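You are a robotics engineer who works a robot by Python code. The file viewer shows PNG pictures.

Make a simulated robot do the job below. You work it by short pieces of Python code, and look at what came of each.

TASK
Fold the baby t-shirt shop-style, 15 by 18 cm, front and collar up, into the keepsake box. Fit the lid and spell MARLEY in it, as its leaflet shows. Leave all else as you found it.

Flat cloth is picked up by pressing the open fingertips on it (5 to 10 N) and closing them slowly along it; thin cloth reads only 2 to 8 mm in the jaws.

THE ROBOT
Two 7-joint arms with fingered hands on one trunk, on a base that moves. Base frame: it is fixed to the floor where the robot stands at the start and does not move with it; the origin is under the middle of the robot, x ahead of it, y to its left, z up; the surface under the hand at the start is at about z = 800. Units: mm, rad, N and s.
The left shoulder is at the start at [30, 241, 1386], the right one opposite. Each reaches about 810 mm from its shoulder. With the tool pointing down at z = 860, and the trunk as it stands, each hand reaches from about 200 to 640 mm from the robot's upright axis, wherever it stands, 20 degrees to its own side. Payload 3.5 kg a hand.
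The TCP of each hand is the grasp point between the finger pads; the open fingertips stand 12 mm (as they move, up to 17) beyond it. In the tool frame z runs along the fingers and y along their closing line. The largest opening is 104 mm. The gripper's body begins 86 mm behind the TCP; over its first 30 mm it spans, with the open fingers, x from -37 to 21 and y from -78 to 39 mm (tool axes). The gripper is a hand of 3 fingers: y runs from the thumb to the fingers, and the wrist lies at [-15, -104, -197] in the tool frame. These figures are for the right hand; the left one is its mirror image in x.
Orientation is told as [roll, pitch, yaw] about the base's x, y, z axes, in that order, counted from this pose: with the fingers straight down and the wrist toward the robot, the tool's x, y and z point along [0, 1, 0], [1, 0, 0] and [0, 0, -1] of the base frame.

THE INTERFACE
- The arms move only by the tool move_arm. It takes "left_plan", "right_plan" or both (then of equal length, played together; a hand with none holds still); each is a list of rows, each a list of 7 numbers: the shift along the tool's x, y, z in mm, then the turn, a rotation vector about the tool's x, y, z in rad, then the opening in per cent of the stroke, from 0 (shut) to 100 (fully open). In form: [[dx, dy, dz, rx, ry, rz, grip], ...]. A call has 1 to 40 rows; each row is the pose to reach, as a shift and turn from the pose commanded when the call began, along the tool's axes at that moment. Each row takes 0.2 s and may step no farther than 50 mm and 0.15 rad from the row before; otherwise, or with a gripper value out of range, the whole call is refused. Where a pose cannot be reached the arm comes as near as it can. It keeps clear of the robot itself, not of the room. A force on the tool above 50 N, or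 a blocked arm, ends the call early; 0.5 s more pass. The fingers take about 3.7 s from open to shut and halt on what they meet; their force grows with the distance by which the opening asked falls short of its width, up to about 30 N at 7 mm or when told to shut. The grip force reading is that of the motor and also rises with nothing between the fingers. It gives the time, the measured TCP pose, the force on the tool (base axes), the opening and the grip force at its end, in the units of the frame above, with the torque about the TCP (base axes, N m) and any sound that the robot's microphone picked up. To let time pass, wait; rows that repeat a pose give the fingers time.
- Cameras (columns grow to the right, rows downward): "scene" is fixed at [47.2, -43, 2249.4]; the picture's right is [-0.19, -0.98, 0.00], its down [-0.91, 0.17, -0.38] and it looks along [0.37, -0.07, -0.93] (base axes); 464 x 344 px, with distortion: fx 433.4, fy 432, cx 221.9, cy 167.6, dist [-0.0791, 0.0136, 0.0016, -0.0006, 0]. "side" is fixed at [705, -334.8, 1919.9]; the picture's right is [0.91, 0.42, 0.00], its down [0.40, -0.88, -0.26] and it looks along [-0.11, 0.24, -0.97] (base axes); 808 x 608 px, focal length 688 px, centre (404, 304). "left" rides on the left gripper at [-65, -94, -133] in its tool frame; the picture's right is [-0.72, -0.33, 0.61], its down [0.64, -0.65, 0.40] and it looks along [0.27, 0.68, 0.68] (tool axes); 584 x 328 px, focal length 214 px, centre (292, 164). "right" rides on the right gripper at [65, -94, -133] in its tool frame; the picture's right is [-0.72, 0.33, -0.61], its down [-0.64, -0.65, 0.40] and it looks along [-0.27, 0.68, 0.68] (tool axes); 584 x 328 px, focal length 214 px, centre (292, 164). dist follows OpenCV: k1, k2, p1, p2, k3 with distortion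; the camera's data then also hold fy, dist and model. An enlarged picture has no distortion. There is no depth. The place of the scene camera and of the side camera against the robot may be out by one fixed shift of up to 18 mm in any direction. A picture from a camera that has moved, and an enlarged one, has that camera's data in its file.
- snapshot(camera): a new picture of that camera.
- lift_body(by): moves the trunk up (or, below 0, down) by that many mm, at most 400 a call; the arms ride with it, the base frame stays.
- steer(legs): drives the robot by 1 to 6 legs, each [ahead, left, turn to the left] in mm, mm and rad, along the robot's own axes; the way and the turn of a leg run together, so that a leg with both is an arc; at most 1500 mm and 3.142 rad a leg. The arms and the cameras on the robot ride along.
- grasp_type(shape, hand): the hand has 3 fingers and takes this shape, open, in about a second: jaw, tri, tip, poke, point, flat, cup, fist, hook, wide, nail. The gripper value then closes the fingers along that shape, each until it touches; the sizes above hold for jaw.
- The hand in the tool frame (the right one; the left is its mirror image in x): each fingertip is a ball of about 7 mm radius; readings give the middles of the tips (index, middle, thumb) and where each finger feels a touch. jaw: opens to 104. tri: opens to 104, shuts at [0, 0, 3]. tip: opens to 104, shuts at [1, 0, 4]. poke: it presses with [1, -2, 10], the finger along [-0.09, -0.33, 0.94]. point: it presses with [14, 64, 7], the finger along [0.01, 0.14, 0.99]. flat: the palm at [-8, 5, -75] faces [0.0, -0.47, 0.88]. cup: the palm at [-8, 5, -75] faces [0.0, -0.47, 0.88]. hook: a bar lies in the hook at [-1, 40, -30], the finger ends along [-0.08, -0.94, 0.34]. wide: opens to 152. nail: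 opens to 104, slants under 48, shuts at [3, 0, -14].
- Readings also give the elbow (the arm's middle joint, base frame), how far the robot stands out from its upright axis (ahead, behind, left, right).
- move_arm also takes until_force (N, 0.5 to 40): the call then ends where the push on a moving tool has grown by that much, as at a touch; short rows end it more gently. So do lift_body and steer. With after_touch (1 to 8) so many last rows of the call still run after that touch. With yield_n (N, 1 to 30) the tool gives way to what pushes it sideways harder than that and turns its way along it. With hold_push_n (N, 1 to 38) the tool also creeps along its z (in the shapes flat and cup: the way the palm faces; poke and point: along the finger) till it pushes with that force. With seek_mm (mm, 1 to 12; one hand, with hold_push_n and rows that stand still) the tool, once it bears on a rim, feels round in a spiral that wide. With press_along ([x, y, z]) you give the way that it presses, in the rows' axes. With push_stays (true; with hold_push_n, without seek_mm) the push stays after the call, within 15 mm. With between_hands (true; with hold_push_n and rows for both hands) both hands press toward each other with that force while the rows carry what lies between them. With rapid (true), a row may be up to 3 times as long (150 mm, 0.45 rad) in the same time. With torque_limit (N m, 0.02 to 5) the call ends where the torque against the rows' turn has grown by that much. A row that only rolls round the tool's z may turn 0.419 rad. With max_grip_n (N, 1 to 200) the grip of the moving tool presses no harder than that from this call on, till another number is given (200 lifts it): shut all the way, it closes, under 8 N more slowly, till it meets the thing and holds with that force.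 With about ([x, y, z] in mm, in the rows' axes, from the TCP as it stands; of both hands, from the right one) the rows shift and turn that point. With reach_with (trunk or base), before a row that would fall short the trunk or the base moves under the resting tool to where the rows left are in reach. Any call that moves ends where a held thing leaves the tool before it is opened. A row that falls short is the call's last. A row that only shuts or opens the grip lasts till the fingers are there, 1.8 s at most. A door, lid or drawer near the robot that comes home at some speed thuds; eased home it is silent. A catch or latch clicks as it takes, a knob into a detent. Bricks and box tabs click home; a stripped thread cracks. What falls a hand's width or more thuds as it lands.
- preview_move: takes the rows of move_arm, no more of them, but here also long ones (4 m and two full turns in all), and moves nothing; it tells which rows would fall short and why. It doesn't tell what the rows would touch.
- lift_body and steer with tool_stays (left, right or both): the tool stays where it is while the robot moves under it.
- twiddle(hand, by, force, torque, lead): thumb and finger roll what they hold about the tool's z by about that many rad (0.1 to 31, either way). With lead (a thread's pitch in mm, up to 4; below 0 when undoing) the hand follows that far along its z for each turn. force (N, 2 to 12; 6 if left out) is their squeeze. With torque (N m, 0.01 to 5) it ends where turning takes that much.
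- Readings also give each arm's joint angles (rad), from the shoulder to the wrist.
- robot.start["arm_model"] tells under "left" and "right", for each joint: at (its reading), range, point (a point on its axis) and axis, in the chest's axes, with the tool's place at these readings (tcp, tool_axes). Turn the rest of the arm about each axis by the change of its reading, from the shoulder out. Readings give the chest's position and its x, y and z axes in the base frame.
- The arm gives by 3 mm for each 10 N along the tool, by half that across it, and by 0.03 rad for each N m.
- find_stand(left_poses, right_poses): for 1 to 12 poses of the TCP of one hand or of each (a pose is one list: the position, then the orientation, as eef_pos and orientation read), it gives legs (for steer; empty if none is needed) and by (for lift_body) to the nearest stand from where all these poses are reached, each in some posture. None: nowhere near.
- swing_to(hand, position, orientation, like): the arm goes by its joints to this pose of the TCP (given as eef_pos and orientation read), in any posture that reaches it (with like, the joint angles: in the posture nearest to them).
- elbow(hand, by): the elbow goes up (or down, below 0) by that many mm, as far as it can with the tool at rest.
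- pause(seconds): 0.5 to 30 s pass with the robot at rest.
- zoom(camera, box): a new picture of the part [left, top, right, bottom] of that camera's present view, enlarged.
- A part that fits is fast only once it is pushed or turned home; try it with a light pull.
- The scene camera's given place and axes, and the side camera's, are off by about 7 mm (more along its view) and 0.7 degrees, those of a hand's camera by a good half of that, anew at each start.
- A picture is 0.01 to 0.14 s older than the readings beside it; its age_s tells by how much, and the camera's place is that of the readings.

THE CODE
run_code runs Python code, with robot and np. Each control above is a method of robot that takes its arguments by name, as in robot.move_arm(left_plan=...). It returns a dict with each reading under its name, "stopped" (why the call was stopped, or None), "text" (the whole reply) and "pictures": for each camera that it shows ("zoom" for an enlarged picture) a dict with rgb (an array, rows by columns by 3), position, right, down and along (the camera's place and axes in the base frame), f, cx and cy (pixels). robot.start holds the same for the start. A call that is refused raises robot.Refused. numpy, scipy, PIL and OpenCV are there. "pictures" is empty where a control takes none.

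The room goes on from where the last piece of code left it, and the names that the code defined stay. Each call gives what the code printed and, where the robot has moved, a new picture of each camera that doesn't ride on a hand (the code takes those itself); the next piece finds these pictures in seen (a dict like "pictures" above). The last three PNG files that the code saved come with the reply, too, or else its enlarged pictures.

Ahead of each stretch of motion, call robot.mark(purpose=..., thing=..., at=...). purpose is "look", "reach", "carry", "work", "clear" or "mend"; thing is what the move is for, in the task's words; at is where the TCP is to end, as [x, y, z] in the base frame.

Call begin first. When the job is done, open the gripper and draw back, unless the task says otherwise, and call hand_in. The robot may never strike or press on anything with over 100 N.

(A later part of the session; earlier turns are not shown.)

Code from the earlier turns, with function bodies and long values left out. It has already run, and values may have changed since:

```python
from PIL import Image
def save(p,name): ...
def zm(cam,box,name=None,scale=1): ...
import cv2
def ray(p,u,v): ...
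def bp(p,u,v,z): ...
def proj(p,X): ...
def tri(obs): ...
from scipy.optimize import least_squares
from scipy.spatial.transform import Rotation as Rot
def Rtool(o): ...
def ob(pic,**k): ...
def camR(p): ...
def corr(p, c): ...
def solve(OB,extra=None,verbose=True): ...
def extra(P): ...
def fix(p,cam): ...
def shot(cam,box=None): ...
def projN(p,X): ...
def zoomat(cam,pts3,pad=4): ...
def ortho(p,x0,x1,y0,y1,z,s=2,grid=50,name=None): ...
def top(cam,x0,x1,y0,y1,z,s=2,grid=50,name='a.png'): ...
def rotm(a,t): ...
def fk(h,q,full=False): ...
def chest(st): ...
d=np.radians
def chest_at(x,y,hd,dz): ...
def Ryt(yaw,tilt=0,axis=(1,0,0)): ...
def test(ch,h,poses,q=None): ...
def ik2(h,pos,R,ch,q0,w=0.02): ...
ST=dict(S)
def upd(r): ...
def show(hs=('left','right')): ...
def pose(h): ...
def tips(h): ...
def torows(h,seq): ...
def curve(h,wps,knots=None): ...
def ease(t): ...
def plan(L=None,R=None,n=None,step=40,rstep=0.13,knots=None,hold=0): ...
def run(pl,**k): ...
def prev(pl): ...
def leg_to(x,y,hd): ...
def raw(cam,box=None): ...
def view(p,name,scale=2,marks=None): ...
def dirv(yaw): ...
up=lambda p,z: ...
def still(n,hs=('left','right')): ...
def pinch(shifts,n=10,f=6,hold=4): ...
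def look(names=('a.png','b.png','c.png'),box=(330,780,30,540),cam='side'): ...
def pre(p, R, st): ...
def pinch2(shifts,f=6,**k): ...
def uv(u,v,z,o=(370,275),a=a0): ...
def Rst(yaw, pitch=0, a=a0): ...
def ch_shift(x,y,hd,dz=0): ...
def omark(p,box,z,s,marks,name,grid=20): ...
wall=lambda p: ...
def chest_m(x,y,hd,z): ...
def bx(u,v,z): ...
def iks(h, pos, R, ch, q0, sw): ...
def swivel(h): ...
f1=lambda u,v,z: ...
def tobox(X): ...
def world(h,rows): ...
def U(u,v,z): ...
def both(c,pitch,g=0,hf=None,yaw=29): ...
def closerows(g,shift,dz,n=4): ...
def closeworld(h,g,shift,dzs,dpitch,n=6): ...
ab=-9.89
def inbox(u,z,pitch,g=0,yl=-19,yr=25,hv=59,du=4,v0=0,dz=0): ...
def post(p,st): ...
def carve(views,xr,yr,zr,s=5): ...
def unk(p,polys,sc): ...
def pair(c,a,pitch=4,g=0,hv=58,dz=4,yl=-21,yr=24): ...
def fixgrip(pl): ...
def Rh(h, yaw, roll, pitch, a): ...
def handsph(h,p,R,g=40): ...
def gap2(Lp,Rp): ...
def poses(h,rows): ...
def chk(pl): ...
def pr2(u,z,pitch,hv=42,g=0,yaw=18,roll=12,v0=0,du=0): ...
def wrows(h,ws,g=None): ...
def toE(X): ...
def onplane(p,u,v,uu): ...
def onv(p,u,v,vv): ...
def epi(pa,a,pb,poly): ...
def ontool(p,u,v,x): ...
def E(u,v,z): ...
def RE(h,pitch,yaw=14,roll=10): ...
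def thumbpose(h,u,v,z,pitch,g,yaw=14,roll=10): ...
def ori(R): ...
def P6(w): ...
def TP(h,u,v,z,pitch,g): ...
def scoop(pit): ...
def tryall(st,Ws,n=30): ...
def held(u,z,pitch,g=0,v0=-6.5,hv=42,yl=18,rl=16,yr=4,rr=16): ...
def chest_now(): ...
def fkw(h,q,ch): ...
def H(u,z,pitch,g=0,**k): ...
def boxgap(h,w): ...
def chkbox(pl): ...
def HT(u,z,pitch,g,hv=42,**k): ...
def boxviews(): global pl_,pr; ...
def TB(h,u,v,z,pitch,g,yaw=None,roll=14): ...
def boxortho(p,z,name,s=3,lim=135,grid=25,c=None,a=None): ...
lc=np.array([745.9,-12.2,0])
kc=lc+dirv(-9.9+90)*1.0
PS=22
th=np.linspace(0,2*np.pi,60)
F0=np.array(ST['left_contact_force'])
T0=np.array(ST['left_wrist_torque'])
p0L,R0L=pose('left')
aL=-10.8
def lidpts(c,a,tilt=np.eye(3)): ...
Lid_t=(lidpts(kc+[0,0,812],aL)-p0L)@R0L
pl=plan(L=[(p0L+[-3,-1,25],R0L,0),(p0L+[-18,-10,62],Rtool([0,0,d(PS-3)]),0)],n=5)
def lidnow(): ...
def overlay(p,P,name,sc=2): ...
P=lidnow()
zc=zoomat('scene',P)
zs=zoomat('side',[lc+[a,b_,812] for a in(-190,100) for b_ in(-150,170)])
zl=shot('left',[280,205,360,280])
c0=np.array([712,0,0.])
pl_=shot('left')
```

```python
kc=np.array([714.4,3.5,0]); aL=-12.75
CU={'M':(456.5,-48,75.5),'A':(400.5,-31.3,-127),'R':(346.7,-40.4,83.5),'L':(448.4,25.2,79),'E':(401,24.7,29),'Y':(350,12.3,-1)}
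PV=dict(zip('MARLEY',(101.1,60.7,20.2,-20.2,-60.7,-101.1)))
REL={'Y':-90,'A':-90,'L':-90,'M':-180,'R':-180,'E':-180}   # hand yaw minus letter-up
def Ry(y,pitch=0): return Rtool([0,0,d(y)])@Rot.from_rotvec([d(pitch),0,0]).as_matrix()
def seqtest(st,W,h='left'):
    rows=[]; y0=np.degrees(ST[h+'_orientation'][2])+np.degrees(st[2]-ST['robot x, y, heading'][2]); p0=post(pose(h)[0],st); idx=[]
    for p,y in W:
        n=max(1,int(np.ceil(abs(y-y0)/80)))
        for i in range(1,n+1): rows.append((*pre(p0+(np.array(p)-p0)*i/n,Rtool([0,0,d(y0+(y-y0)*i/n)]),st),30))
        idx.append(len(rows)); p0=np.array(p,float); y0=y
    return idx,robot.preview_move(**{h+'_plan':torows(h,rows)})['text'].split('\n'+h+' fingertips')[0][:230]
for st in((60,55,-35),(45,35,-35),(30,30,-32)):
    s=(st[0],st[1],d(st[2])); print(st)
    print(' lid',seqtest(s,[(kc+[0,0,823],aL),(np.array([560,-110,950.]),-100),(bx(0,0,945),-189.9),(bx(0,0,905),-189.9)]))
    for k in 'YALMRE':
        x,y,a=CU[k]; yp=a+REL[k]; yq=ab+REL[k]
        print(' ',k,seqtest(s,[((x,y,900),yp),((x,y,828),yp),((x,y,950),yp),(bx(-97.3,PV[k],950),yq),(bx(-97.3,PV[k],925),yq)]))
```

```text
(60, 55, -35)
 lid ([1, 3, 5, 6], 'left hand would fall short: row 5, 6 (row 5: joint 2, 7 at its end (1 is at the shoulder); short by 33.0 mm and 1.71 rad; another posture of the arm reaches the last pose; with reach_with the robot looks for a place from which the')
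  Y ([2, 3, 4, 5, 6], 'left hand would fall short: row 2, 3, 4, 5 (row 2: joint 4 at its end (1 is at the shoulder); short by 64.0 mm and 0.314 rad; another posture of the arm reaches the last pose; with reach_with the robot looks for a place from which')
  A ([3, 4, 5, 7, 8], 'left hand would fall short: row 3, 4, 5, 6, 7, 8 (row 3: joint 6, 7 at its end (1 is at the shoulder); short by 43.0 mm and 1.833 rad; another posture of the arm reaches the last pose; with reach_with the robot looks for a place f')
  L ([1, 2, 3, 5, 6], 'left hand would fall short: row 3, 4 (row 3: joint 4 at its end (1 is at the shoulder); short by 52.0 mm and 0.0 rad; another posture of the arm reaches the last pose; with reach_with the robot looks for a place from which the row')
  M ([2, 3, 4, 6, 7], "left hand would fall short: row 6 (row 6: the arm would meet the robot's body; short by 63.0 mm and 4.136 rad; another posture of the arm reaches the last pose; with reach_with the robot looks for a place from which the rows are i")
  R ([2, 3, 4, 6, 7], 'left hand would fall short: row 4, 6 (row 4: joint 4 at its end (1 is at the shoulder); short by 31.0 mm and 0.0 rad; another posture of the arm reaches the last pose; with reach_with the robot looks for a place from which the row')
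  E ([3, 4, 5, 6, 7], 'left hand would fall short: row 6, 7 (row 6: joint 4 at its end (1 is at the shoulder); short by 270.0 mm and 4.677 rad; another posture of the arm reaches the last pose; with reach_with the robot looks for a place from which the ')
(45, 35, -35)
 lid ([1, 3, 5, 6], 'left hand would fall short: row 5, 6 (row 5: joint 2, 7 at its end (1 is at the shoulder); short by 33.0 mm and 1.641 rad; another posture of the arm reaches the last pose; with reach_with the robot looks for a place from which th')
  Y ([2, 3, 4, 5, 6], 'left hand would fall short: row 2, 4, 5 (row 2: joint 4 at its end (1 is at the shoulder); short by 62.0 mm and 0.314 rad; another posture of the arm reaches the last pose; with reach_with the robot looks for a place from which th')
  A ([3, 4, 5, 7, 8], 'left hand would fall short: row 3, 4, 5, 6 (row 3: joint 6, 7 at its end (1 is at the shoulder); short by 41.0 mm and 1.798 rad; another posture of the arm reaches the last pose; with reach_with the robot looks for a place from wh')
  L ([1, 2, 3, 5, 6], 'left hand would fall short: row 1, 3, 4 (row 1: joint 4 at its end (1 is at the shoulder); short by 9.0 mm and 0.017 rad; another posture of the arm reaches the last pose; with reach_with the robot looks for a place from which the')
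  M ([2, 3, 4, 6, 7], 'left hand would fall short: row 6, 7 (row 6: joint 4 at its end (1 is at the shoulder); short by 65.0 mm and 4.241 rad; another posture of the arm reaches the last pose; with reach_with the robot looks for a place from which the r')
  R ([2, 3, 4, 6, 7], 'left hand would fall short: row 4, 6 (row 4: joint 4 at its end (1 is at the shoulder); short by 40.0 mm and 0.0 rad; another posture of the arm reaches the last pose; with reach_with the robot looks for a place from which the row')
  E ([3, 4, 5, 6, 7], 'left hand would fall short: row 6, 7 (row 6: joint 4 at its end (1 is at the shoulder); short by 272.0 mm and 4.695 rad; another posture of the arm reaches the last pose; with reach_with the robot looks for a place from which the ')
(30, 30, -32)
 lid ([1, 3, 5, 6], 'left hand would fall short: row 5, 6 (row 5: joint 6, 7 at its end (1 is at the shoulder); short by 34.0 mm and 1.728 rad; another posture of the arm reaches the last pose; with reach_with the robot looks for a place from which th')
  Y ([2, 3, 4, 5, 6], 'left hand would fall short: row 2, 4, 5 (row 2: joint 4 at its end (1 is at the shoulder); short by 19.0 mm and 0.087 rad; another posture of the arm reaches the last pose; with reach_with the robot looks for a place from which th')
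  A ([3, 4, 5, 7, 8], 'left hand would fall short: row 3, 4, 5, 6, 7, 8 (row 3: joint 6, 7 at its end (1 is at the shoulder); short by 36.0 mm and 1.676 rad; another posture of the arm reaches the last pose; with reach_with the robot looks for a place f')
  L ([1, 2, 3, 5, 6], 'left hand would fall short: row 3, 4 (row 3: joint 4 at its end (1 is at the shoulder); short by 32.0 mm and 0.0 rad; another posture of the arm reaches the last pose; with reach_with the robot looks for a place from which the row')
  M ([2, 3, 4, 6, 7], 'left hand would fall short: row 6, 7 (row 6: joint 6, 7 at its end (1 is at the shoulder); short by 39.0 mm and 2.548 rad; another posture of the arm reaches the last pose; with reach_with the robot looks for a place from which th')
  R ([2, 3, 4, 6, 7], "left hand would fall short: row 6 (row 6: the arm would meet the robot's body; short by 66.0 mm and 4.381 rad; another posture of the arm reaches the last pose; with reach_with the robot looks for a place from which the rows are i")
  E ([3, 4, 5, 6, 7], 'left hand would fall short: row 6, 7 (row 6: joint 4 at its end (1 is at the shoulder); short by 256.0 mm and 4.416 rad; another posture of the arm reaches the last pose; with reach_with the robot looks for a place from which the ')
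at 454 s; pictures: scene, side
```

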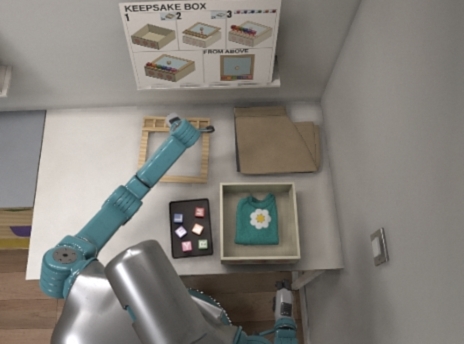

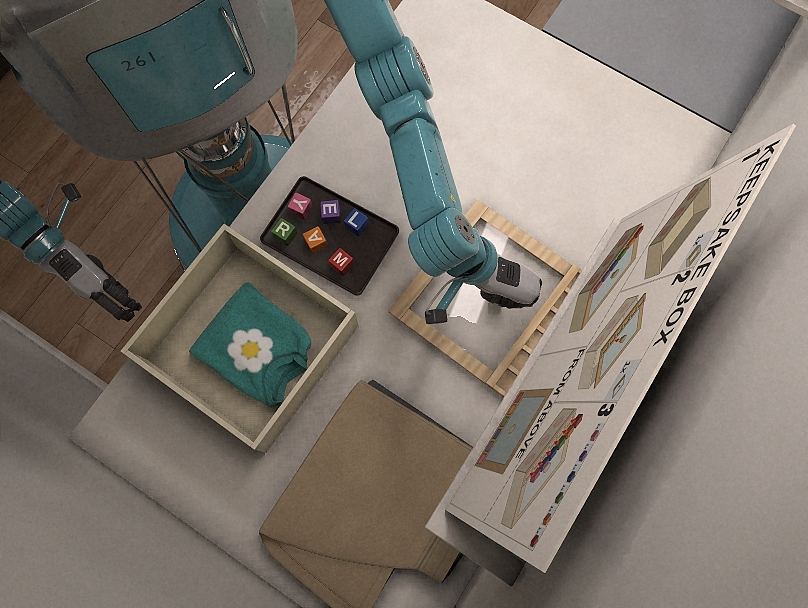

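```python
_torows=torows
def torows(h,W):
    rows=_torows(h,W); pv=np.zeros(3)
    for r_ in rows:
        rv=np.array(r_[3:6]); n=np.linalg.norm(rv)
        if n>1e-6:
            c=[rv*(1+2*np.pi*k/n) for k in(-1,0,1)]; rv=min(c,key=lambda x:np.linalg.norm(x-pv))
        r_[3:6]=[float(x) for x in rv]; pv=rv
    return rows
for st in((62,85,-35),(60,55,-35),(50,40,-35)):
    s=(st[0],st[1],d(st[2])); print(st,wall(post(pose('right')[0],s)),wall(post(ST['right_elbow'],s)))
    print(' lid',seqtest(s,[(kc+[0,0,823],aL),(np.array([560,-110,945.]),-100),(bx(0,0,940),-189.9),(bx(0,0,900),-189.9)]))
    ch=chest_m(*s,1233); q,er,w_,Ps=iks('left',bx(0,0,905),Rtool([0,0,d(-189.9)]),ch,np.array([0.8,0.1,-1.2,1.2,1.5,-1.4,-1.7]),60); print('   r',np.linalg.norm(Ps[5]-Ps[1]).round(),q.round(2),Ps[3].round())
```

```text
(62, 85, -35) 186.6224952285794 236.08326492358236
 lid ([1, 3, 5, 6], 'every row is in reach')
   r 575.0 [ 1.3 -0.3 -1.2  0.5  1.6 -1.7 -1.9] [ 406.    3. 1140.]
(60, 55, -35) 156.66515698382446 206.1259266788274
 lid ([1, 3, 5, 6], 'every row is in reach')
   r 549.0 [ 1.3 -0.1 -1.2  0.9  1.6 -1.7 -1.8] [ 441.   13. 1116.]
(50, 40, -35) 140.32514047922203 189.78591017422497
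 lid ([1, 3, 5, 6], 'every row is in reach')
   r 540.0 [ 1.2 -0.  -1.2  1.   1.6 -1.7 -1.7] [ 443.   13. 1111.]
at 454 s; pictures: scene, side
```

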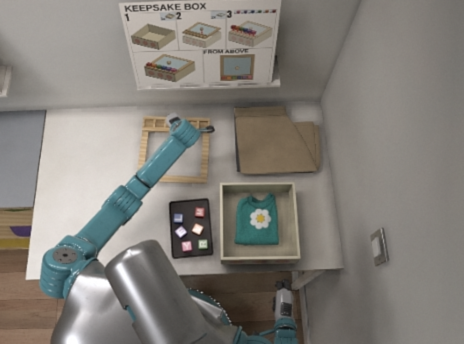

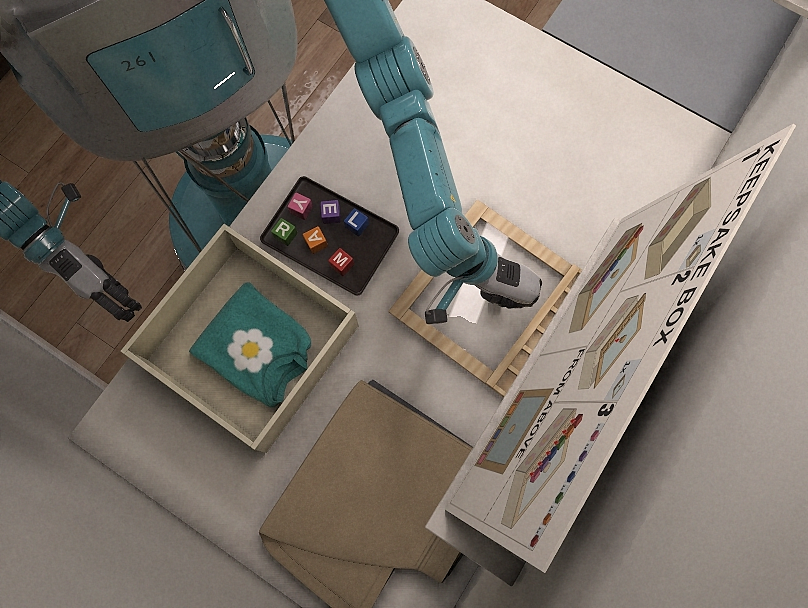

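```python
robot.mark(purpose='mend',thing='lid: grip the knob anew, under its head',at=[714,3,823])
upd(robot.steer(legs=[leg_to(60,60,d(-35))],tool_stays='left')); show()
Rk=Ry(aL,3); print('tool z',Rk[:,2],'y',Rk[:,1])
if Rk[2,1]<0: Rk=Ry(aL,-3)
pk=kc+[0,0,826.0]-Rk@np.array([1.5,0.5,0])*[1,1,0]
pl=plan(L=[(pk+[3,-6,52],Ry(aL+10),36),(pk+[0,0,24],Rk,42),(pk,Rk,42)],n=9,hold=1)
for r_,g_ in zip(pl['left_plan'],(15,24,32,38,42,42,42,42,42,42)): r_[6]=g_
t=robot.preview_move(**pl)['text']; print(t[:100]); print([w[0].round() for w in poses('left',pl['left_plan'])])
if t.startswith('every'):
    run(pl); show(); print(tips('left').round(1))
    zl=zoomat('left',[kc+[a,b_,zz] for a in(-35,35) for b_ in(-35,35) for zz in(805,850)]); 
    im=cv2.resize(zl['rgb'].astype(np.uint8),None,fx=2,fy=2,interpolation=cv2.INTER_CUBIC)
    for r_,zz,col in((14,838,(255,0,0)),(14,826,(0,255,0)),(8.5,812,(0,0,255))):
        q=projN(zl,np.stack([kc[0]+r_*np.cos(th),kc[1]+r_*np.sin(th),np.full(60,zz)],-1))*2
        cv2.polylines(im,[q.astype(np.int32)],True,col,1)
    Image.fromarray(im).save('a.png')
```

```text
t 456.0 stopped None base [65.2, 61.9, -0.602] chest [94.2, 41.3, 1233.5]
  left pos [727.6, -23.2, 898.1] ori [ 0.3 -0.2 19.3] F [-1.1, -1.4, 0.7] gap 0.0 gf 2.8 
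     tips [[-5.6, 5.5, 3.8], [11.0, 4.8, 2.9], [1.3, -3.5, 2.1]] elb [449.0, 159.0, 1015.0] q [0.77, 0.22, -0.33, 1.38, -0.21, -1.69, 1.08]
  right pos [147.8, -316.8, 792.9] ori [  8.1 -22.  -25. ] F [1.6, -0.2, -1.3] gap 29.8 gf 0.1 
     tips [[6.2, 22.9, 4.4], [-11.5, 22.5, 4.6], [-0.3, -24.3, 3.3]] elb [-265.0, -203.0, 1048.0] q [-0.77, 0.58, 0.01, 2.18, 0.28, -0.2, 0.27]
tool z [-0.1  0.  -1. ] y [ 1.  -0.2 -0.1]
every row is in reach
left fingertips at the last pose, as now bent (base frame): [[718.0, -5.0, 822
[array([726., -21., 898.]), array([724., -17., 896.]), array([722., -13., 892.]), array([719.,  -8., 886.]), array([717.,  -4., 878.]), array([715.,   0., 866.]), array([714.,   2., 851.]), array([714.,   2., 837.]), array([714.,   2., 826.]), array([714.,   2., 826.])]
t 458.2 stopped None base [65.2, 61.8, -0.602] chest [94.0, 41.3, 1233.5]
  left pos [713.8, 2.0, 826.7] ori [  0.2  -2.9 -12.8] F [-0.7, -0.8, 1.3] gap 42.8 gf 0.0 
     tips [[-6.3, 28.6, 3.8], [10.6, 28.6, 4.6], [0.0, -30.1, 2.8]] elb [420.0, 248.0, 983.0] q [0.49, 0.42, -0.31, 1.54, 0.08, -1.24, 0.69]
  right pos [147.8, -316.8, 793.0] ori [  8.1 -22.  -25. ] F [1.8, -0.2, -1.3] gap 29.8 gf 0.0 
     tips [[6.2, 22.9, 4.4], [-11.5, 22.5, 4.6], [-0.3, -24.3, 3.3]] elb [-265.0, -203.0, 1048.0] q [-0.77, 0.58, 0.01, 2.18, 0.28, -0.2, 0.27]
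[[740.5 -10.5 824.3]
 [744.2   6.  823.6]
 [684.6   8.6 822.4]]
at 458 s; pictures: scene, side, a.png
```

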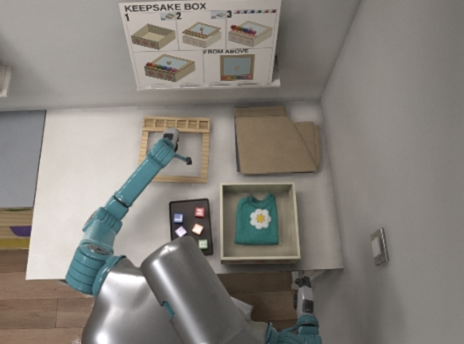

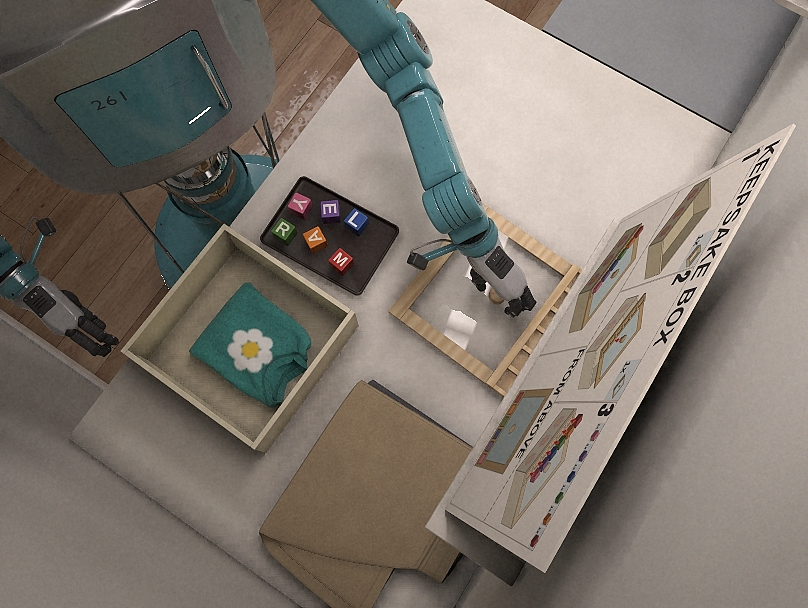

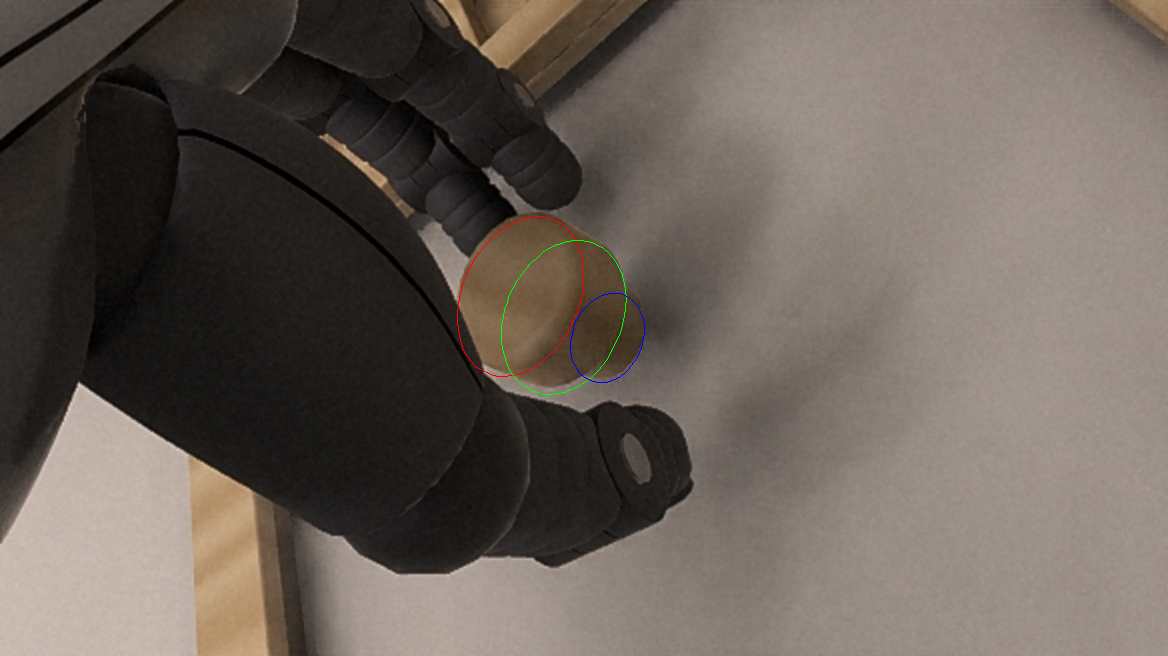

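```python
Fa=np.array(ST['left_contact_force'])
r=run({'left_plan':wrows('left',[[0.7,0,-z_] for z_ in(2,3,4,5,6,7,8)])},until_force=3); show(); print(tips('left').round(1))
```

```text
t 459.1 stopped stopped in row 2 (left hand): the force on the tool changed by as much as was asked; the commanded pose now lies on the row's line, as far along as the tool got base [65.2, 61.9, -0.602] chest [94.0, 41.3, 1233.5]
  left pos [713.8, 2.2, 826.6] ori [  0.2  -2.8 -12.8] F [-0.4, -1.2, 1.2] gap 43.2 gf 0.0 
     tips [[-6.3, 28.6, 3.8], [10.6, 28.6, 4.6], [0.0, -30.1, 2.8]] elb [420.0, 248.0, 983.0] q [0.49, 0.42, -0.31, 1.54, 0.08, -1.24, 0.69]
  right pos [147.8, -316.8, 793.0] ori [  8.1 -22.  -25. ] F [1.8, -0.1, -1.2] gap 29.8 gf 0.2 
     tips [[6.2, 22.9, 4.4], [-11.5, 22.5, 4.6], [-0.3, -24.3, 3.3]] elb [-265.0, -203.0, 1048.0] q [-0.77, 0.58, 0.01, 2.18, 0.28, -0.2, 0.27]
[[740.5 -10.3 824.2]
 [744.2   6.2 823.4]
 [684.6   8.8 822.3]]
at 459 s; pictures: scene, side
```

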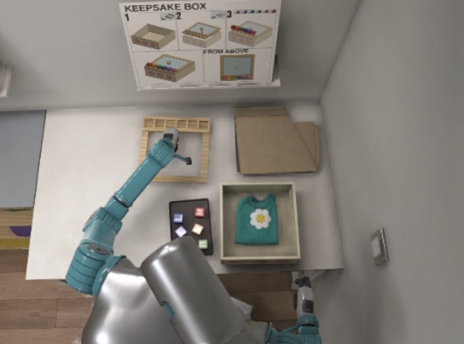

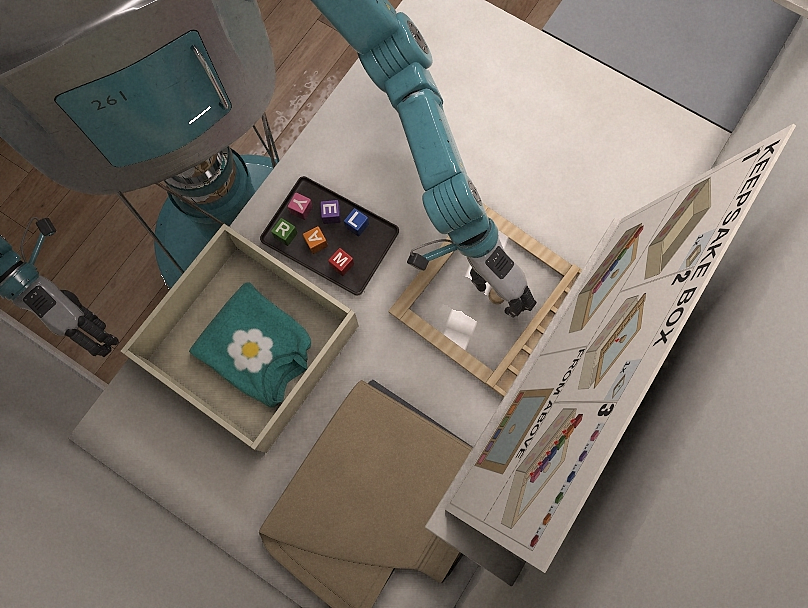

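```python
p,R=pose('left')
pl=plan(L=[(p+[0.7,0,-2],Ry(aL,0),42)],n=2,hold=3)
r=run(pl,hold_push_n=4); show(); print(tips('left').round(1)); print([l for l in ST['text'].split('\n') if 'touch' in l])
zl=zoomat('left',[kc+[a,b_,zz] for a in(-35,35) for b_ in(-35,35) for zz in(805,850)]); view(zl,'a.png',2)
zs=zoomat('side',[kc+[a,b_,zz] for a in(-45,45) for b_ in(-35,35) for zz in(805,850)]); view(zs,'b.png',1)
```

```text
t 460.5 stopped None base [65.2, 61.9, -0.602] chest [93.7, 41.3, 1233.5]
  left pos [715.0, 1.6, 825.0] ori [ -0.2  -0.3 -12.8] F [-1.4, -1.3, 4.7] gap 44.0 gf 0.1 
     tips [[-6.3, 28.6, 3.8], [10.6, 28.6, 4.6], [0.0, -30.1, 2.8]] elb [426.0, 242.0, 987.0] q [0.52, 0.42, -0.31, 1.5, 0.12, -1.26, 0.66]
  right pos [147.6, -316.8, 793.0] ori [  8.1 -22.  -25. ] F [1.8, -0.1, -1.2] gap 29.8 gf 0.0 
     tips [[6.2, 22.9, 4.4], [-11.5, 22.5, 4.6], [-0.3, -24.3, 3.3]] elb [-265.0, -203.0, 1048.0] q [-0.77, 0.58, 0.01, 2.18, 0.28, -0.2, 0.27]
[[741.5 -10.9 821.4]
 [745.3   5.6 820.5]
 [685.7   8.2 822. ]]
['left_touch: [[-9.2, 30.0, 12.3], [8.2, 26.9, 11.7], [-4.5, -33.9, 11.7]]']
at 461 s; pictures: scene, side, a.png, b.png
```

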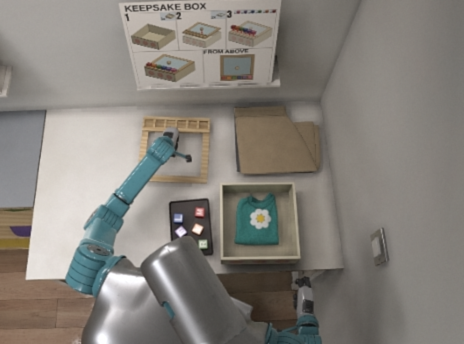

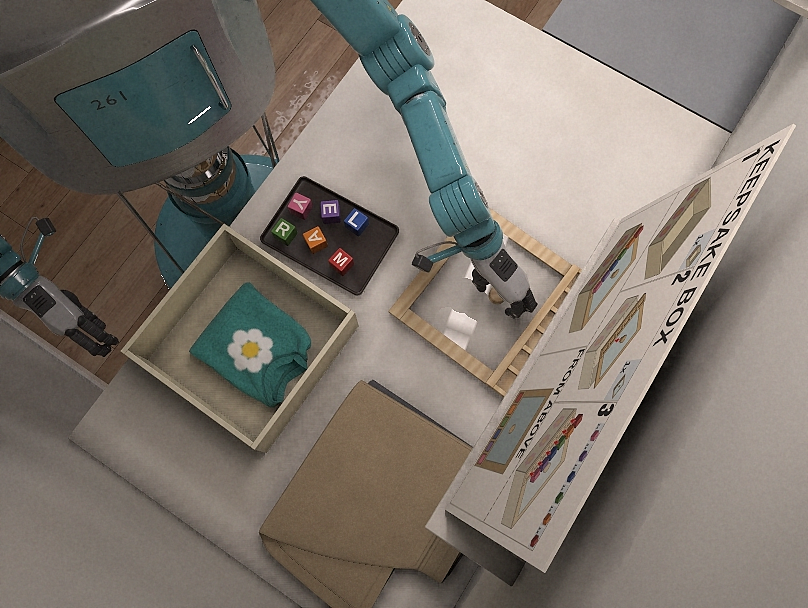

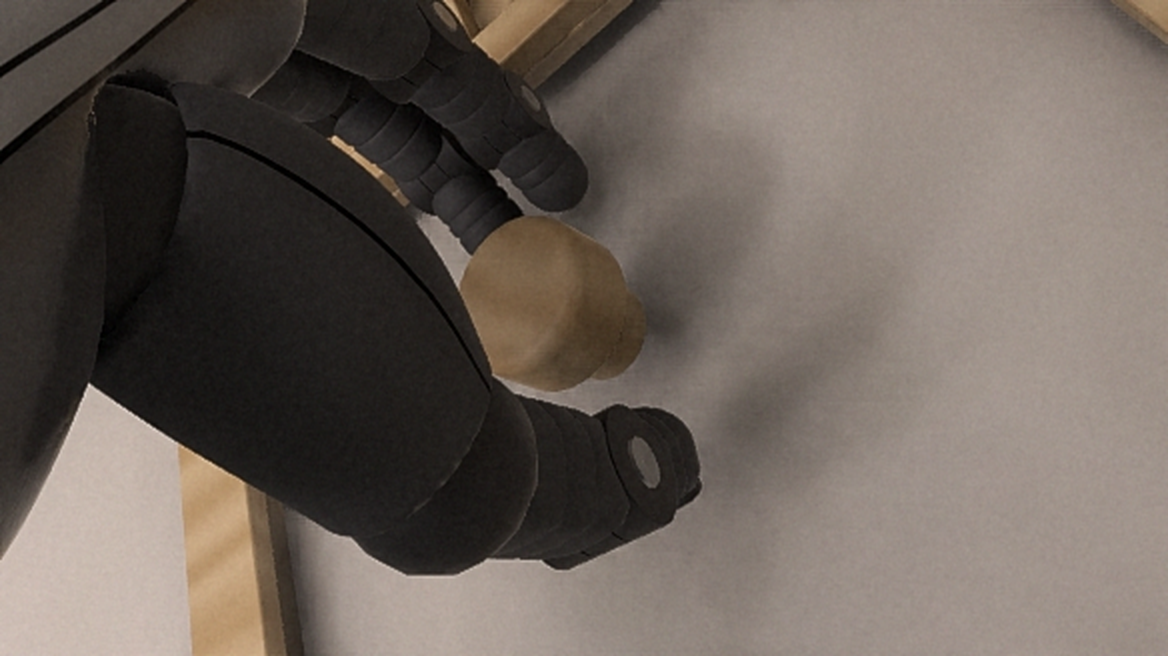

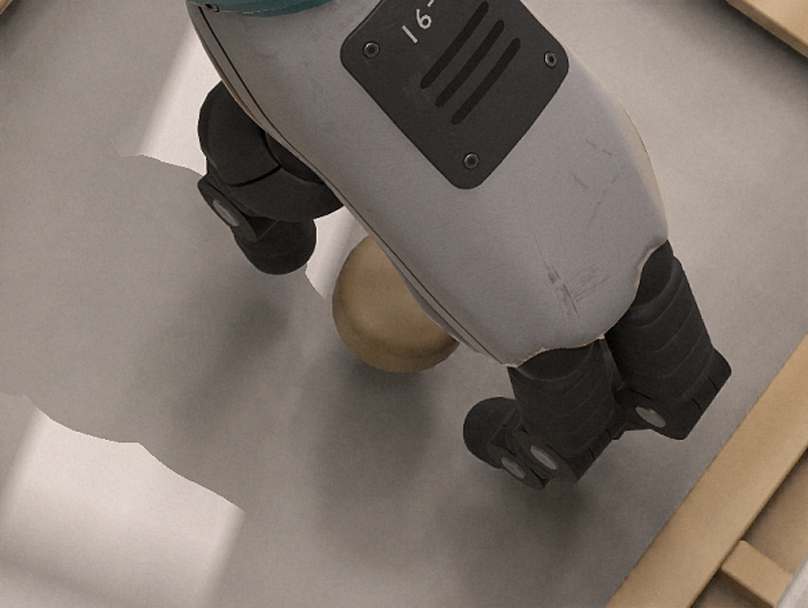

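```python
r=run({'left_plan':[[0,0,0,0,0,0,g_] for g_ in(36,30,24,18,0,0,0,0,0)]},hold_push_n=3); show(); print(tips('left').round(1)); print([l for l in ST['text'].split('\n') if 'touch' in l])
F0=np.array(ST['left_contact_force']); T0=np.array(ST['left_wrist_torque']); p0L,R0L=pose('left')
zl=zoomat('left',[kc+[a,b_,zz] for a in(-35,35) for b_ in(-35,35) for zz in(805,850)]); view(zl,'a.png',2)
zs=zoomat('side',[kc+[a,b_,812] for a in(-160,110) for b_ in(-160,160)]); boxortho(zs,812,'b.png',s=3,lim=140,c=kc,a=aL)
```

```text
t 463.3 stopped None base [65.2, 61.8, -0.602] chest [93.9, 41.2, 1233.5]
  left pos [715.2, 1.3, 823.5] ori [ -0.4  -0.4 -12.8] F [-1.0, -1.5, 2.6] gap 19.2 gf 29.9 
     tips [[-5.4, 15.2, 2.5], [12.3, 14.8, 2.1], [0.2, -12.0, 0.5]] elb [425.0, 243.0, 986.0] q [0.52, 0.42, -0.31, 1.5, 0.12, -1.25, 0.66]
  right pos [147.7, -316.9, 792.9] ori [  8.1 -22.  -25. ] F [1.6, -0.3, -1.6] gap 29.8 gf 0.1 
     tips [[6.2, 22.9, 4.4], [-11.5, 22.5, 4.6], [-0.3, -24.3, 3.3]] elb [-265.0, -203.0, 1048.0] q [-0.77, 0.58, 0.01, 2.18, 0.28, -0.2, 0.27]
[[728.8  -7.3 821.1]
 [732.4  10.  821.4]
 [703.5   4.1 822.9]]
['left_touch: [[-5.7, 15.5, 1.1], [8.9, 11.8, 1.7], [0.2, -11.3, 0.0]]']
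at 463 s; pictures: scene, side, a.png, b.png
```

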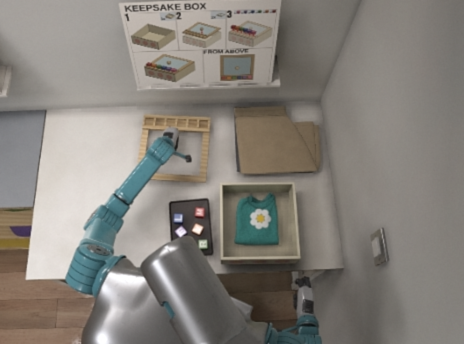

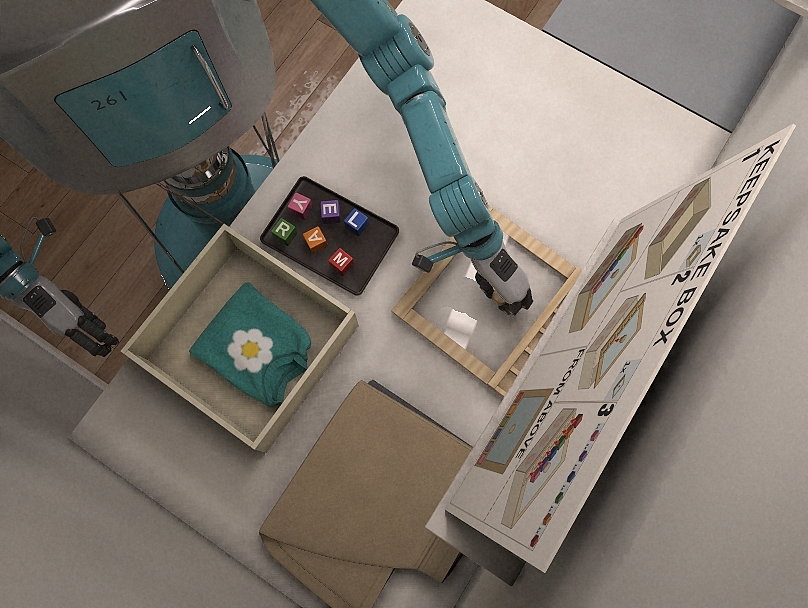

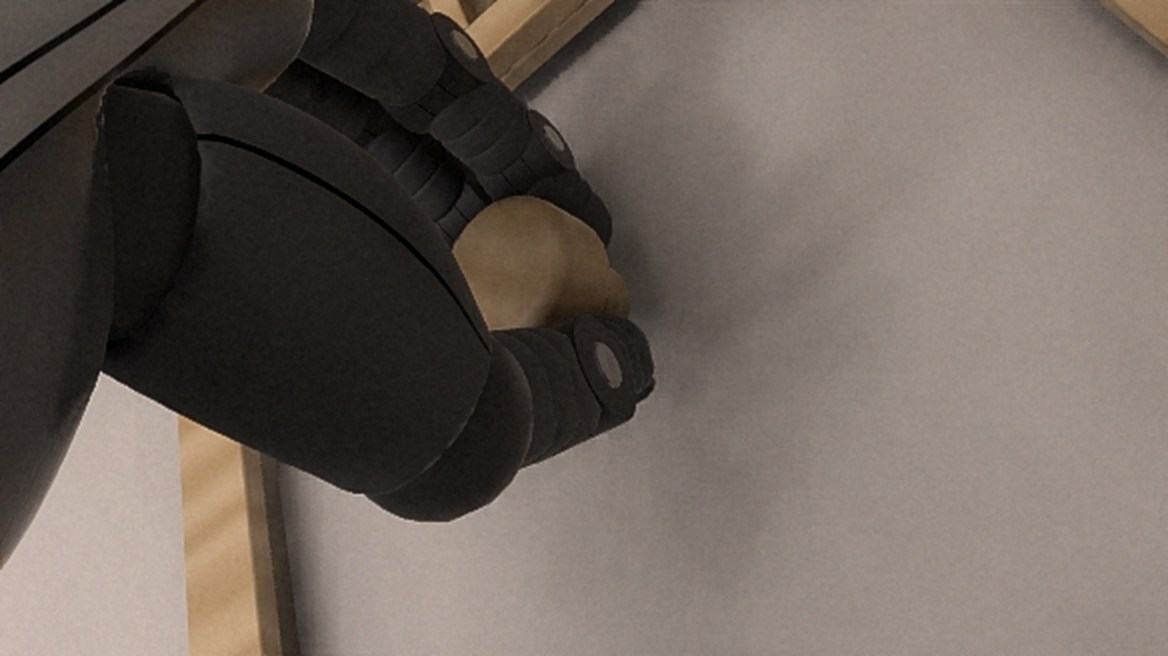

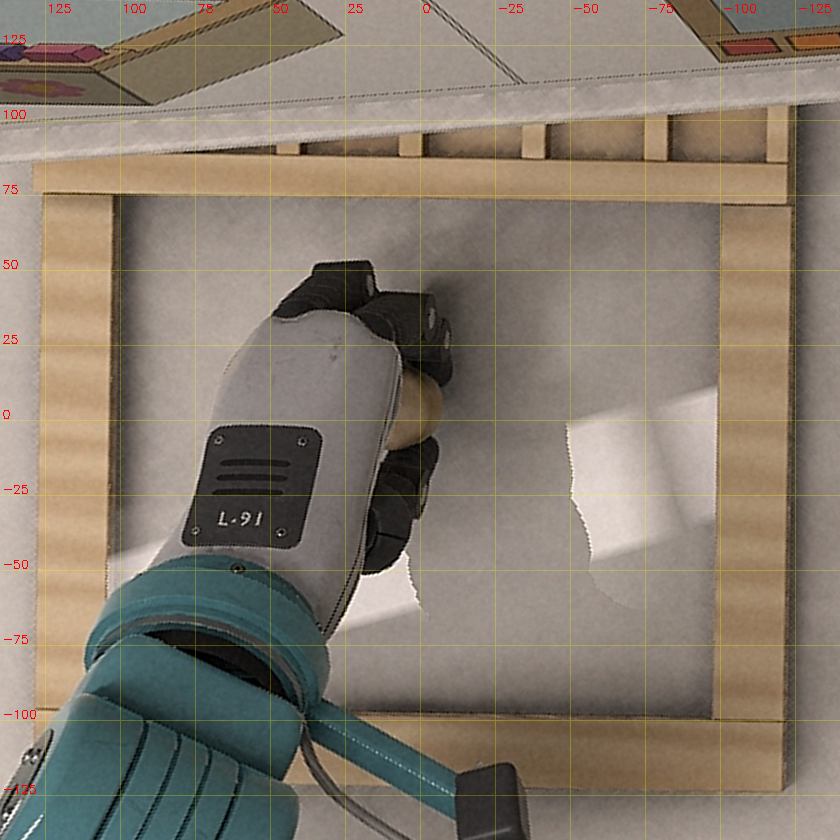

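```python
robot.mark(purpose='carry',thing='lid onto the keepsake box, rail over the flowers',at=[float(x) for x in bx(0,0,908)])
r=run({'left_plan':wrows('left',[[0,0,z_] for z_ in(2,5,9,13,17,17,17)])}); show(); print(tips('left').round(1)); print([l for l in ST['text'].split('\n') if 'touch' in l or 'mean' in l])
print(np.array(ST['left_contact_force'])-F0,np.array(ST['left_wrist_torque'])-T0,ST['left_wrist_torque'])
pl_=shot('left'); view(pl_,'a.png',2)
zs=zoomat('side',[kc+[a,b_,812] for a in(-160,110) for b_ in(-160,160)]); boxortho(zs,826,'b.png',s=3,lim=140,c=kc,a=aL)
zc=zoomat('scene',[kc+[a,b_,812] for a in(-160,160) for b_ in(-160,160)]); boxortho(zc,826,'c.png',s=3,lim=150,c=kc,a=aL)
```

```text
t 464.8 stopped None base [65.2, 61.9, -0.602] chest [94.4, 41.3, 1233.5]
  left pos [715.3, 2.0, 839.7] ori [ -0.2  -0.2 -12.8] F [-0.9, -1.1, -2.3] gap 19.0 gf 29.9 
     tips [[-3.8, 14.6, 3.7], [11.6, 13.5, 2.7], [0.2, -12.0, 0.5]] elb [429.0, 243.0, 989.0] q [0.53, 0.42, -0.3, 1.54, 0.13, -1.31, 0.65]
  right pos [148.0, -316.8, 793.0] ori [  8.1 -22.  -25. ] F [1.5, -0.4, -1.7] gap 29.8 gf 0.1 
     tips [[6.2, 22.9, 4.4], [-11.5, 22.5, 4.6], [-0.3, -24.3, 3.3]] elb [-265.0, -203.0, 1048.0] q [-0.77, 0.58, 0.01, 2.18, 0.28, -0.2, 0.27]
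[[728.7  -5.  836.1]
 [731.   10.3 837. ]
 [703.6   4.8 839.2]]
['left_mean force: [-0.87, -1.17, -2.14]', 'left_touch: [[-3.8, 15.6, -1.7], [9.0, 11.1, 3.1], [-1.0, -11.5, -0.4]]', 'right_mean force: [1.47, -0.3, -1.55]']
[ 0.1  0.4 -4.9] [0.1 0.  0. ] [0.17, -0.02, 0.08]
at 465 s; pictures: scene, side, a.png, b.png, c.png
```

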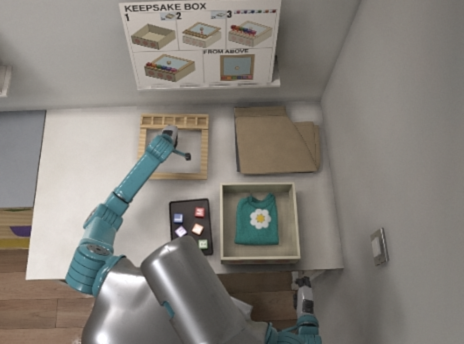

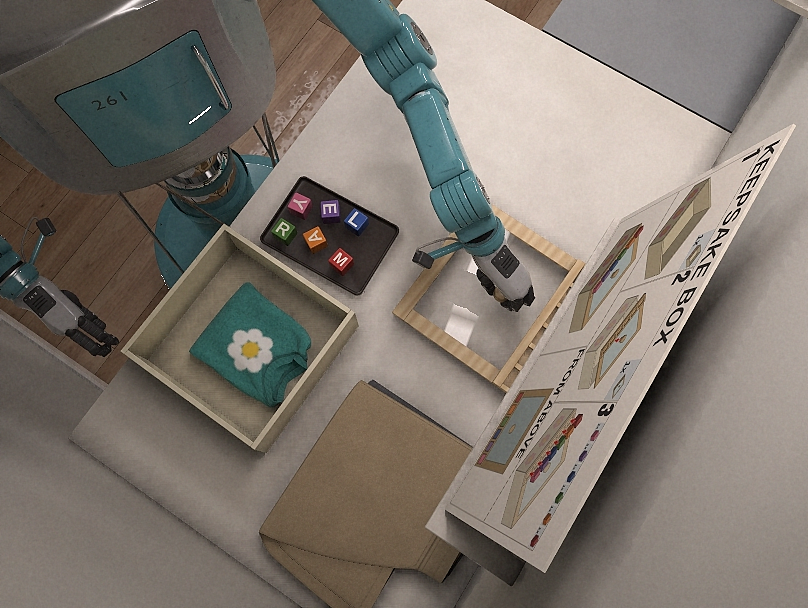

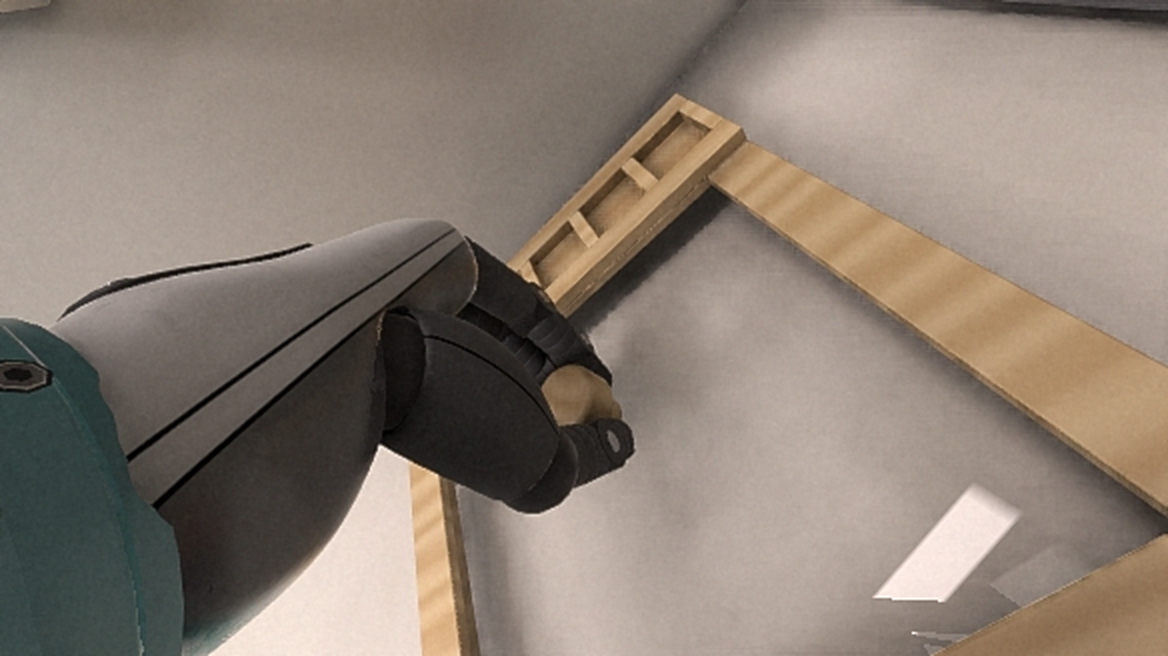

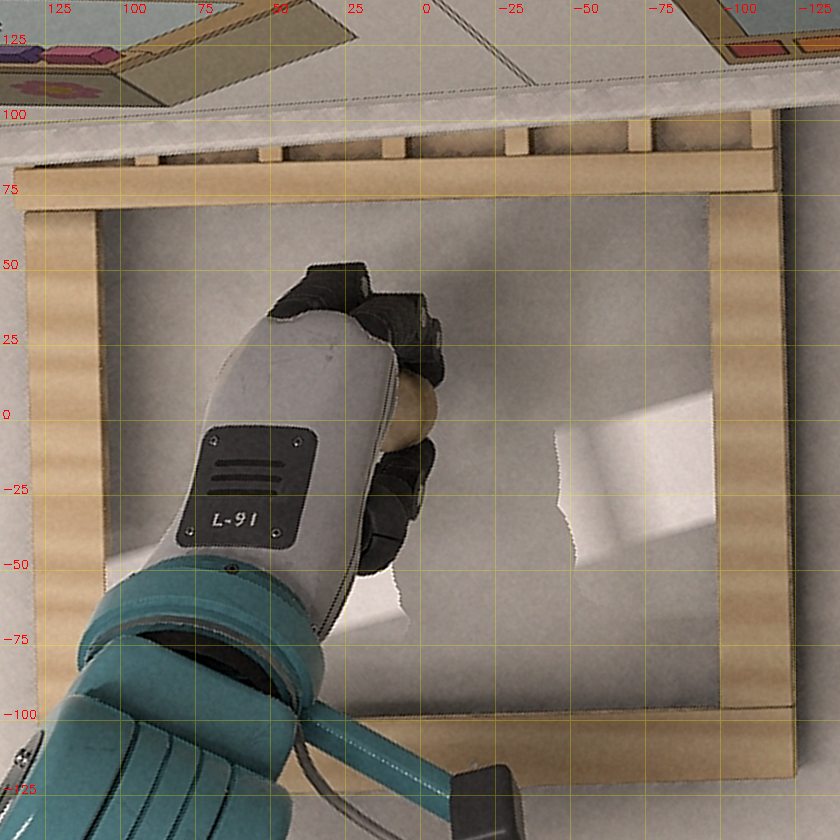

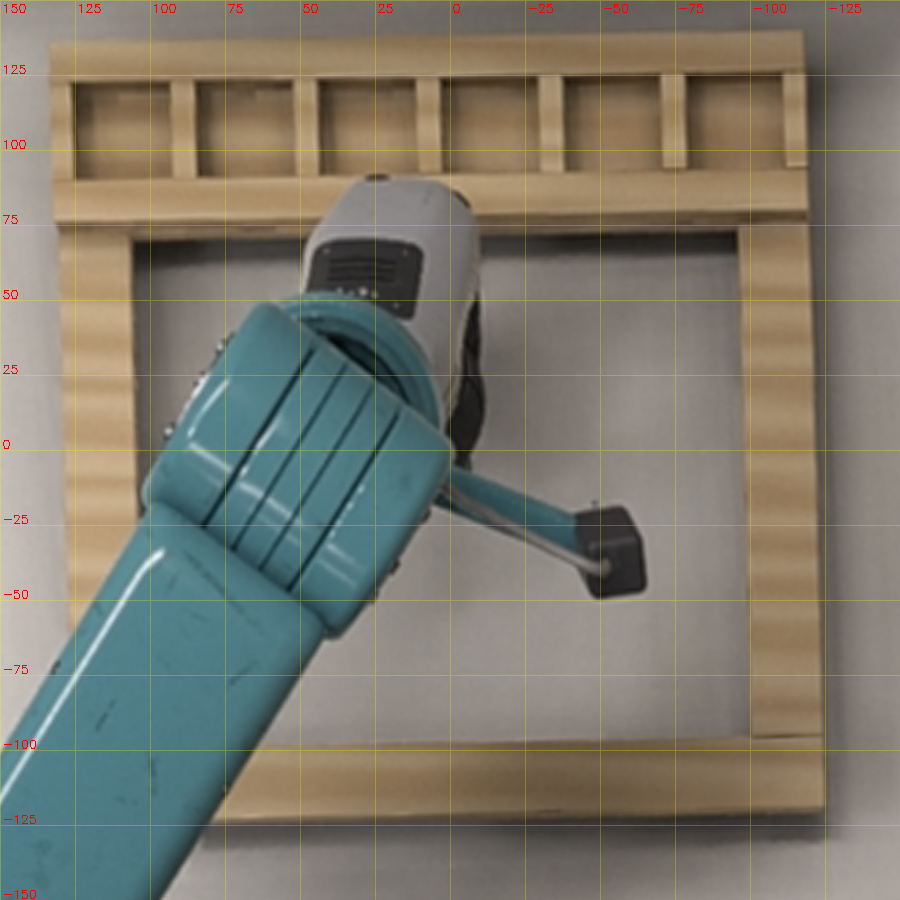

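```python
def o2ray(p,col,row,z,s,lim,c,a):
    X=np.array([c[0],c[1],z])+dirv(a)*(lim-row/s)+dirv(a+90)*(lim-col/s); o=np.array(p['position'],float); dd=X-o; return o,dd/np.linalg.norm(dd)
def fitpose(obs,c0,a0):
    def T(x): return x[:3],Rot.from_euler('ZYX',x[3:]).as_matrix()
    def f(x):
        t,R=T(x); return np.concatenate([np.cross(t+R@np.array(m,float)-o,dd) for m,(o,dd) in obs])
    r=least_squares(f,np.r_[c0,d(a0),0,0],loss='soft_l1',f_scale=0.7); t,R=T(r.x)
    print('centre',t.round(1),'yaw/pitch/roll',np.degrees(r.x[3:]).round(2),'res',np.linalg.norm(r.fun.reshape(-1,3),axis=1).round(1))
    return t,R
S_=lambda c_,r_: o2ray(zs,c_,r_,826,3,140,kc,aL); C_=lambda c_,r_: o2ray(zc,c_,r_,826,3,150,kc,aL); L_=lambda u,v: ray(pl_,u/2,v/2)
obs=[((67.5,124.6,9),S_(18,212)),((67.5,-124.6,9),S_(775,190)),((-103.3,-101,0),S_(721,707)),((-127.3,-124.6,0),S_(795,776)),((81,-117.4,9),S_(752,149)),((81,84.6,9),S_(135,166)),
 ((127.3,124.6,9),C_(51,44)),((127.3,-124.6,9),C_(803,31)),((-103.3,-101,0),C_(751,736)),((-127.3,-124.6,0),C_(824,808)),((67.5,-124.6,9),C_(807,212)),((67.5,124.6,9),C_(56,222)),
 ((127.3,-124.6,9),L_(678,94)),((67.5,-124.6,9),L_(741,127)),((67.5,-101,0),L_(709,178)),((-103.3,-101,0),L_(1168,533))]
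tL,RLid=fitpose(obs,[717,5,828],-12)
p,R=pose('left'); t_in=R.T@(tL-p); R_in=R.T@RLid; print(t_in)
print([ (tL+RLid@np.array([su*127,sv*125,0]))[2].round(1) for su,sv in((-1,1),(-1,-1),(1,-1),(1,1))])
```

```text
centre [720.4   5.3 827.1] yaw/pitch/roll [-11.4  -0.1   0.7] res [0.6 0.7 0.3 0.3 0.9 1.1 0.6 0.9 0.2 0.3 1.1 0.5 1.  1.1 1.5 1.8]
[ 4.3  4.2 12.6]
[np.float64(828.3), np.float64(825.5), np.float64(825.8), np.float64(828.6)]
at 465 s; pictures: none, as the robot has not moved
```

```python
def lidtarget(u,v,z,yaw):
    Rl=Rot.from_euler('z',d(yaw)).as_matrix(); Rt=Rl@R_in.T; return bx(u,v,z)-Rt@t_in,Rt
pT,RT=lidtarget(0,0,914,ab-180); print(pT,np.degrees(ori(RT)))
p,R=pose('left')
y0=-12.8; y1=np.degrees(ori(RT))[2]-360 if np.degrees(ori(RT))[2]>0 else np.degrees(ori(RT))[2]
W=[(p+[-4,-3,40],Ry(y0-2),0),(np.array([680,-22,925.]),Ry(y0-20),0),(np.array([600,-80,945.]),Ry(y0-65),0),(np.array([510,-145,946.]),Ry(y0-120),0),(np.array([430,-200,942.]),Ry(y0-162),0),(pT,RT,0)]
pl=fixgrip(plan(L=W,n=34,rstep=0.135)); print(len(pl['left_plan']))
Pz=poses('left',pl['left_plan'])
def lidclear(w):
    t=w[0]+w[1]@t_in; Rl=w[1]@R_in; g=np.linspace(-1,1,15)
    pts=np.array([[127.3*a,124.6*b_,-10.5] for a in g for b_ in g])@Rl.T+t
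    B=np.array([tobox(x) for x in pts]); dd=np.hypot(np.hypot(np.maximum(0,abs(B[:,0])-128),np.maximum(0,abs(B[:,1])-125)),np.maximum(0,B[:,2]-889.6))
    c,r=handsph('right',*pose('right'),30); 
    return int(dd.min()),int((np.linalg.norm(pts[:,None]-c[None],axis=2)-r).min())
print([lidclear(w) for w in Pz])
t=robot.preview_move(**pl)['text']; print(t[:200])
```

```text
[ 385.2 -227.7  926.7] [ -0.9  -0.2 168.7]
34
[(57, 448), (56, 446), (54, 444), (54, 442), (55, 437), (55, 431), (53, 425), (50, 421), (44, 419), (37, 419), (30, 415), (28, 403), (29, 383), (30, 357), (30, 328), (30, 302), (30, 279), (30, 261), (30, 248), (30, 239), (30, 233), (30, 231), (30, 229), (30, 222), (29, 211), (29, 197), (28, 180), (27, 163), (26, 146), (25, 129), (22, 112), (19, 97), (16, 84), (13, 74)]
every row is in reach
left fingertips at the last pose, as now bent (base frame): [[371.0, -221.0, 923.0], [369.0, -237.0, 923.0], [397.0, -231.0, 925.0]]
at 465 s; pictures: scene, side
```

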